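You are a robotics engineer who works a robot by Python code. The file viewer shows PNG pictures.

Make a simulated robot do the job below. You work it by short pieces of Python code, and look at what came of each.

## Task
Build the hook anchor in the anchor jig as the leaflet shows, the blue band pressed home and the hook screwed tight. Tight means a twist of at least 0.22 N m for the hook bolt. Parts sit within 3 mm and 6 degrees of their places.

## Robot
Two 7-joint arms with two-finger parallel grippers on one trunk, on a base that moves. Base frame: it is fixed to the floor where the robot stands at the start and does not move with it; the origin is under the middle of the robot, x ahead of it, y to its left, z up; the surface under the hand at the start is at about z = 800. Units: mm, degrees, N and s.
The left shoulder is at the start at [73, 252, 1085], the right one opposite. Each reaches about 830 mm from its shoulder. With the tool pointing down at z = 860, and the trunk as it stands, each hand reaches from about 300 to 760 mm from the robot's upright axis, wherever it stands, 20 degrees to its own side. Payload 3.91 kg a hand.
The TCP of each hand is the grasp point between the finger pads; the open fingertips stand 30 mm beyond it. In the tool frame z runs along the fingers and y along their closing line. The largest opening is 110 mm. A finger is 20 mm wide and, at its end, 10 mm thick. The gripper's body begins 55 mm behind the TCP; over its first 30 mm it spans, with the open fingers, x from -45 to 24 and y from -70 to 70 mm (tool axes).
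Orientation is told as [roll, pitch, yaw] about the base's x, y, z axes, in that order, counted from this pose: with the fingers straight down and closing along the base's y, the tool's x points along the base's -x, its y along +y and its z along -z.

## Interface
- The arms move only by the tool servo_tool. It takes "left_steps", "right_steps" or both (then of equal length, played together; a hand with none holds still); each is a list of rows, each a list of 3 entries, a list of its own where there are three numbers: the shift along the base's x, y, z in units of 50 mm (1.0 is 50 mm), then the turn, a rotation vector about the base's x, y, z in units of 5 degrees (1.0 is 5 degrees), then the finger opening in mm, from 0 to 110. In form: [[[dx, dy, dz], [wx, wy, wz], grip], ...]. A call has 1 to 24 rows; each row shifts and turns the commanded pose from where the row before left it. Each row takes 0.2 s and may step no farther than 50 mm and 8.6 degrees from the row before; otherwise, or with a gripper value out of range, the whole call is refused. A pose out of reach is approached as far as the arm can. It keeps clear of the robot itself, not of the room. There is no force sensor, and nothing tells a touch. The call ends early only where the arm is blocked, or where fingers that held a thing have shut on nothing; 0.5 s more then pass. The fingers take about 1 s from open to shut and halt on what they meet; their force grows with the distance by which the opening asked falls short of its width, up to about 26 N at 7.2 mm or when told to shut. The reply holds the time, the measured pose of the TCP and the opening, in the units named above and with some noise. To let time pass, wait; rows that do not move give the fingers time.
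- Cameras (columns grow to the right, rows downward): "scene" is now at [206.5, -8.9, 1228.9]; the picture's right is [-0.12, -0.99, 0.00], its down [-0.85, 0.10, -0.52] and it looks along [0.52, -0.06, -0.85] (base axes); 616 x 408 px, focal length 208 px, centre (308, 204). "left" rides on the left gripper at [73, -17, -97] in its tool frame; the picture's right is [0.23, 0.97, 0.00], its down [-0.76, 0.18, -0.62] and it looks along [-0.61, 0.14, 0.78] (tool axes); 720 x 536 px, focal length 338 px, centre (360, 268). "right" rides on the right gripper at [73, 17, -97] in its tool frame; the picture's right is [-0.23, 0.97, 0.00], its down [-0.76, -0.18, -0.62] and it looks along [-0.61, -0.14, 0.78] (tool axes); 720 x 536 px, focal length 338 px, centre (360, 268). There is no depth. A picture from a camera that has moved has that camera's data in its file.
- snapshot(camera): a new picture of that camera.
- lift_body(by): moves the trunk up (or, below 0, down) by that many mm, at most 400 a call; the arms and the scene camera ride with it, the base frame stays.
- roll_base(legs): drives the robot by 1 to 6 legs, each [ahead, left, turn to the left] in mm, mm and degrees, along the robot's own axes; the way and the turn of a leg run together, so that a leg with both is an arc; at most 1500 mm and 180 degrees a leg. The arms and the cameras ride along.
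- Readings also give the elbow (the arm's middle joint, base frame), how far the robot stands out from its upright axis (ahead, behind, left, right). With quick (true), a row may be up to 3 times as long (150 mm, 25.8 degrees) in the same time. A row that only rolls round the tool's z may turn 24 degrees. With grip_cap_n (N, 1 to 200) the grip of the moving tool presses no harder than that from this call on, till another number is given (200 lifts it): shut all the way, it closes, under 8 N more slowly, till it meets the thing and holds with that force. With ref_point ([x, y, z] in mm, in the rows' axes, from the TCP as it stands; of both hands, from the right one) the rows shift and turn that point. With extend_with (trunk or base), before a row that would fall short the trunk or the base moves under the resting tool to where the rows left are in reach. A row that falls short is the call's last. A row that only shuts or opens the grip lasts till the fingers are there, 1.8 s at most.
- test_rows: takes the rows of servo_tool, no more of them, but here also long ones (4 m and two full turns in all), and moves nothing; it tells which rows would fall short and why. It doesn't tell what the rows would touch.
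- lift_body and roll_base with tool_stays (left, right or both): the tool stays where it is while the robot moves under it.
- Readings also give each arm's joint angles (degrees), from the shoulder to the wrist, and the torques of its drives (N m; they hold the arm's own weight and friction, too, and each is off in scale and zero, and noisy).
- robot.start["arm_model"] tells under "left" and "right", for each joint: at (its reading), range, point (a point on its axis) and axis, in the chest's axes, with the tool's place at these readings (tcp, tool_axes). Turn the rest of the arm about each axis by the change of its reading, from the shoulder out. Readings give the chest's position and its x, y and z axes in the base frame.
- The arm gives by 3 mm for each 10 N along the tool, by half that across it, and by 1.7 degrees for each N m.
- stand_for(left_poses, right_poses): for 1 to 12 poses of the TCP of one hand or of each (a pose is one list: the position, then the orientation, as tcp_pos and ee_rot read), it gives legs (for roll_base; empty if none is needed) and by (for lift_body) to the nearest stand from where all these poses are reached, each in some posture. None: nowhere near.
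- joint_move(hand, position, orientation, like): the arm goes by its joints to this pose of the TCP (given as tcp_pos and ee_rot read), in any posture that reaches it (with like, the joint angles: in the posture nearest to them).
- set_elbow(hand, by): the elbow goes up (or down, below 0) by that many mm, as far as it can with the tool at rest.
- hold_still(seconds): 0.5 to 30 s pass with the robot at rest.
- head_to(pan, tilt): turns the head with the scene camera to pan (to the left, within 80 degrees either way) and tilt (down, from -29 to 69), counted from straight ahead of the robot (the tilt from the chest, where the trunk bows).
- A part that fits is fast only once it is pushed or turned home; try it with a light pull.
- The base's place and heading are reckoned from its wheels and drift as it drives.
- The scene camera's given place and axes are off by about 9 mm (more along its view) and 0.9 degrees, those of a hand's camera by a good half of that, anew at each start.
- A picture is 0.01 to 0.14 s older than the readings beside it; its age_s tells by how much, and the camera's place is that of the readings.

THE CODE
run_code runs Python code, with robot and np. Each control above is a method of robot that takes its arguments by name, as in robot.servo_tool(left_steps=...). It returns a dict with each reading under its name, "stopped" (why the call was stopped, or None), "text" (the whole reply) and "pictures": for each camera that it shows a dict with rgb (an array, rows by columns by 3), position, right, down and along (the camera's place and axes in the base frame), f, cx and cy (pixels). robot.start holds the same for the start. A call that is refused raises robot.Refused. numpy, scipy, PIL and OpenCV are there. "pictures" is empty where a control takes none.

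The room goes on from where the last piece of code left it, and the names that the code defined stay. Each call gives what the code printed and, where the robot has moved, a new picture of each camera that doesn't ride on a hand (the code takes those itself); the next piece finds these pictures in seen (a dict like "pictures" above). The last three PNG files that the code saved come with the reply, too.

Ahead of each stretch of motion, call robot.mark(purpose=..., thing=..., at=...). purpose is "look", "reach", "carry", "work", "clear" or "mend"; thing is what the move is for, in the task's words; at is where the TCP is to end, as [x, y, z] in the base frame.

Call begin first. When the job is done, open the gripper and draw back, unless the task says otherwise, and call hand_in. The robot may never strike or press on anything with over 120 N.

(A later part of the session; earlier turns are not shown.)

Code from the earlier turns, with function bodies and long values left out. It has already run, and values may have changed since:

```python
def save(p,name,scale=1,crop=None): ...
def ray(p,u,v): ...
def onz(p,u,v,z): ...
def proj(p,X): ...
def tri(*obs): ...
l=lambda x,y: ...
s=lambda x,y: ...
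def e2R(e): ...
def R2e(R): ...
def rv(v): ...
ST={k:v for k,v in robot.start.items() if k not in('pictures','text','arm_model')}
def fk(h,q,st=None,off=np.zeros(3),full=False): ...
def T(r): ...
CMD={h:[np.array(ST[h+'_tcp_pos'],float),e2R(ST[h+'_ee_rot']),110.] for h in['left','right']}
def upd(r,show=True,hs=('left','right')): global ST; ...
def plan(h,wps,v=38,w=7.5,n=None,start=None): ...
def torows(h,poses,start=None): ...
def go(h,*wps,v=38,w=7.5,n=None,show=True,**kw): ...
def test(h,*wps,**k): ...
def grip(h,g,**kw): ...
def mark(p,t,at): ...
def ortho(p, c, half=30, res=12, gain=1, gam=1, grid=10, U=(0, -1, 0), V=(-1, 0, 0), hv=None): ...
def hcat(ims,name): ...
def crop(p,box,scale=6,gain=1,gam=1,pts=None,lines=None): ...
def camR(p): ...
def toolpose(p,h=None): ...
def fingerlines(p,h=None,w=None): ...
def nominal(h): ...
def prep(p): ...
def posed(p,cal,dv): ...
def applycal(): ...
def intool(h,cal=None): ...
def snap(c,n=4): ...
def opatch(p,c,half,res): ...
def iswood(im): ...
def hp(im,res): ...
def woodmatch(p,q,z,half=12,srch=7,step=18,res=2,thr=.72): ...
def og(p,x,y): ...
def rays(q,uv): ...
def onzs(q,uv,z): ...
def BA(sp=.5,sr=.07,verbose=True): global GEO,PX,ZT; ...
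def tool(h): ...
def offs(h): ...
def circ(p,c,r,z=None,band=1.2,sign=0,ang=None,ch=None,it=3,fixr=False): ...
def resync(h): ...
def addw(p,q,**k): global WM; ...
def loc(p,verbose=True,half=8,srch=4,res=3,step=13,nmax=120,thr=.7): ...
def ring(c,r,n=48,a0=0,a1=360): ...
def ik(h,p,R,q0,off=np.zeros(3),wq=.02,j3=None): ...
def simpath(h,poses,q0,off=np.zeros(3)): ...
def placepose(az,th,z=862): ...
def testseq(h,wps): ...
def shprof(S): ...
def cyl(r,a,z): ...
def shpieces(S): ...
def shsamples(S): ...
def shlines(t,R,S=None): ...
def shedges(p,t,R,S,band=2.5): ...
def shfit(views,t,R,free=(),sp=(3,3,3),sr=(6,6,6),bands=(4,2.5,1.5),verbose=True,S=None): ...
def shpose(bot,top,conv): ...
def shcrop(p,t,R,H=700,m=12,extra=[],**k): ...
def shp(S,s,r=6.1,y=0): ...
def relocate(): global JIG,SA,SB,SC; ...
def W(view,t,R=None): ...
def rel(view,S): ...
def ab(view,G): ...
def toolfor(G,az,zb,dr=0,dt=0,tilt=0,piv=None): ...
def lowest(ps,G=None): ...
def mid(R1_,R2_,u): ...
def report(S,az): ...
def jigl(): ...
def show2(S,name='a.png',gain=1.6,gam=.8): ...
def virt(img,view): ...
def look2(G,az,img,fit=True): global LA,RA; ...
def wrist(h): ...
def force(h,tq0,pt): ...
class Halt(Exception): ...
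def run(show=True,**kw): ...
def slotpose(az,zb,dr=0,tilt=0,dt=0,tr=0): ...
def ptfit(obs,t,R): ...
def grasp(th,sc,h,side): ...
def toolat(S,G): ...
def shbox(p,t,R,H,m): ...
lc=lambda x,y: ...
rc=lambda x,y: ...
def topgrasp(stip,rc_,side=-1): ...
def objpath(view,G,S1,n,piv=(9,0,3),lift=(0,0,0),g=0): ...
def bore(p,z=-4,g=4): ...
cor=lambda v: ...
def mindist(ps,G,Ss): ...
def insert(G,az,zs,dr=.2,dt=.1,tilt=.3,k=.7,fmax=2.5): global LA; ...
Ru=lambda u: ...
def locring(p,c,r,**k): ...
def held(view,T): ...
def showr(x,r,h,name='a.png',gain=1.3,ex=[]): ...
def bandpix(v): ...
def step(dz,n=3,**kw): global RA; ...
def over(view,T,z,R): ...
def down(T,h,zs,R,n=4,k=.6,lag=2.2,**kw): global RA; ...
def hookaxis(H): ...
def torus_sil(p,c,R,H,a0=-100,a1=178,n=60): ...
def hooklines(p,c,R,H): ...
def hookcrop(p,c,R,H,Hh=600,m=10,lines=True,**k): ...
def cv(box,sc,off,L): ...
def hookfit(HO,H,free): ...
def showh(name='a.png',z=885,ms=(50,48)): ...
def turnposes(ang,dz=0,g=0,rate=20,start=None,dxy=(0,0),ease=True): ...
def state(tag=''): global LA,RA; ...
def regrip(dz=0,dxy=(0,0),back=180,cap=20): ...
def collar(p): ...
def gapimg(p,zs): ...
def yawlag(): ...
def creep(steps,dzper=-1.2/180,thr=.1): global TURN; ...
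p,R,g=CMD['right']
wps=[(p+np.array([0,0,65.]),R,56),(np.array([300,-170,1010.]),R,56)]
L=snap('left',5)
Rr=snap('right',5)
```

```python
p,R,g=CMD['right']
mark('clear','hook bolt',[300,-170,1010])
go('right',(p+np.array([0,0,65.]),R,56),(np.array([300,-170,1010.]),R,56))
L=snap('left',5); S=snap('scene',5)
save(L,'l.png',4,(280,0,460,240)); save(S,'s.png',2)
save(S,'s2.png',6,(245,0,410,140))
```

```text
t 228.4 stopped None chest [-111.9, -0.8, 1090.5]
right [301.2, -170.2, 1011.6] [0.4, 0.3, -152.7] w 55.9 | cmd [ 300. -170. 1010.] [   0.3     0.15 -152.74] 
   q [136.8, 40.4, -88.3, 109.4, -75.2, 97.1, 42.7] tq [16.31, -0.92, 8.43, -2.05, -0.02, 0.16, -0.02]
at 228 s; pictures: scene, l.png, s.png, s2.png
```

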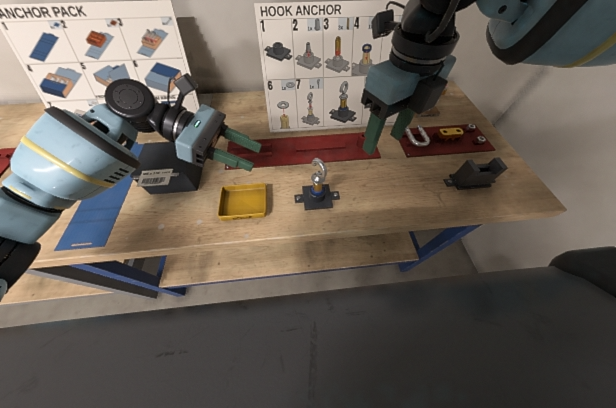

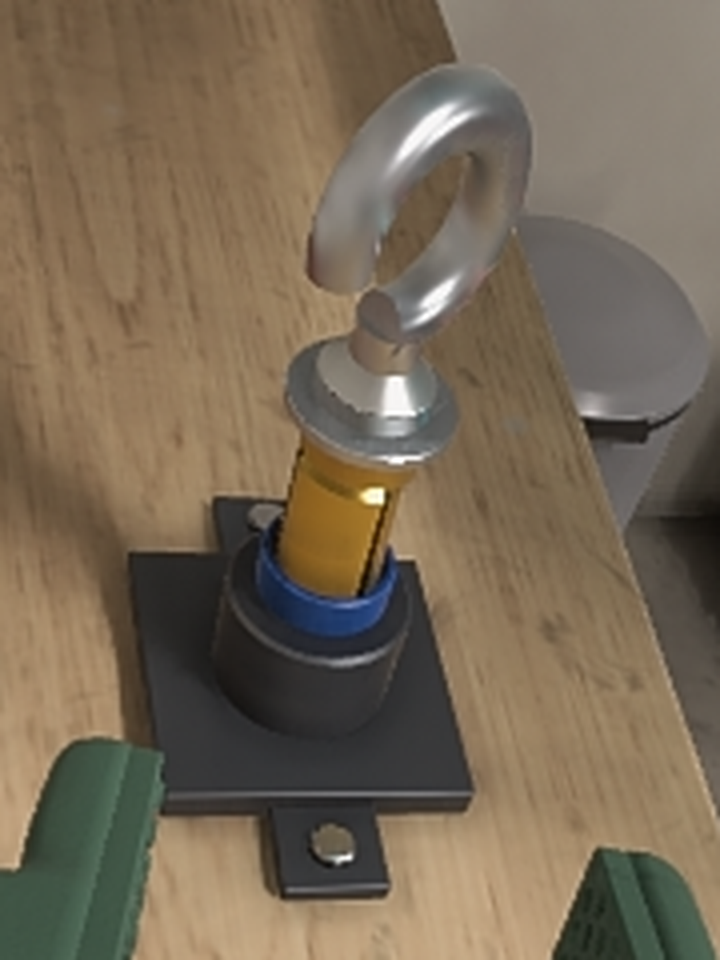

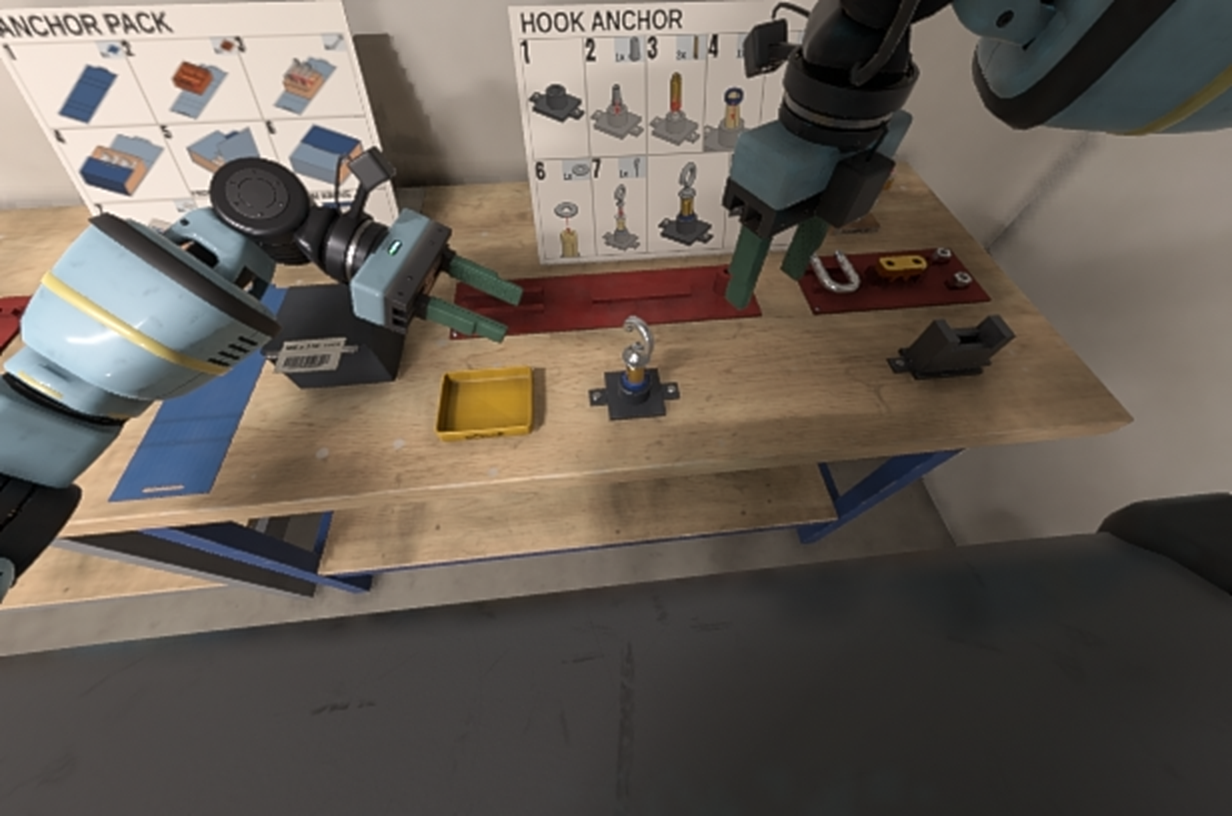

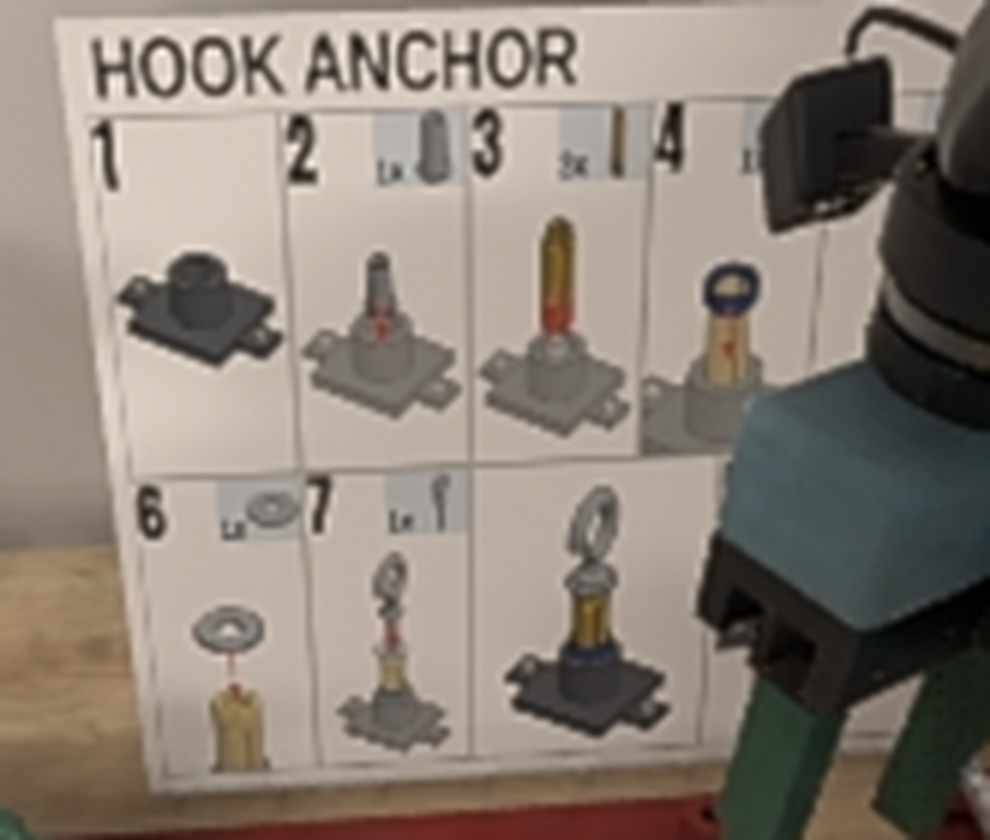

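Request:
hand_in()

```text
Handed in.
```

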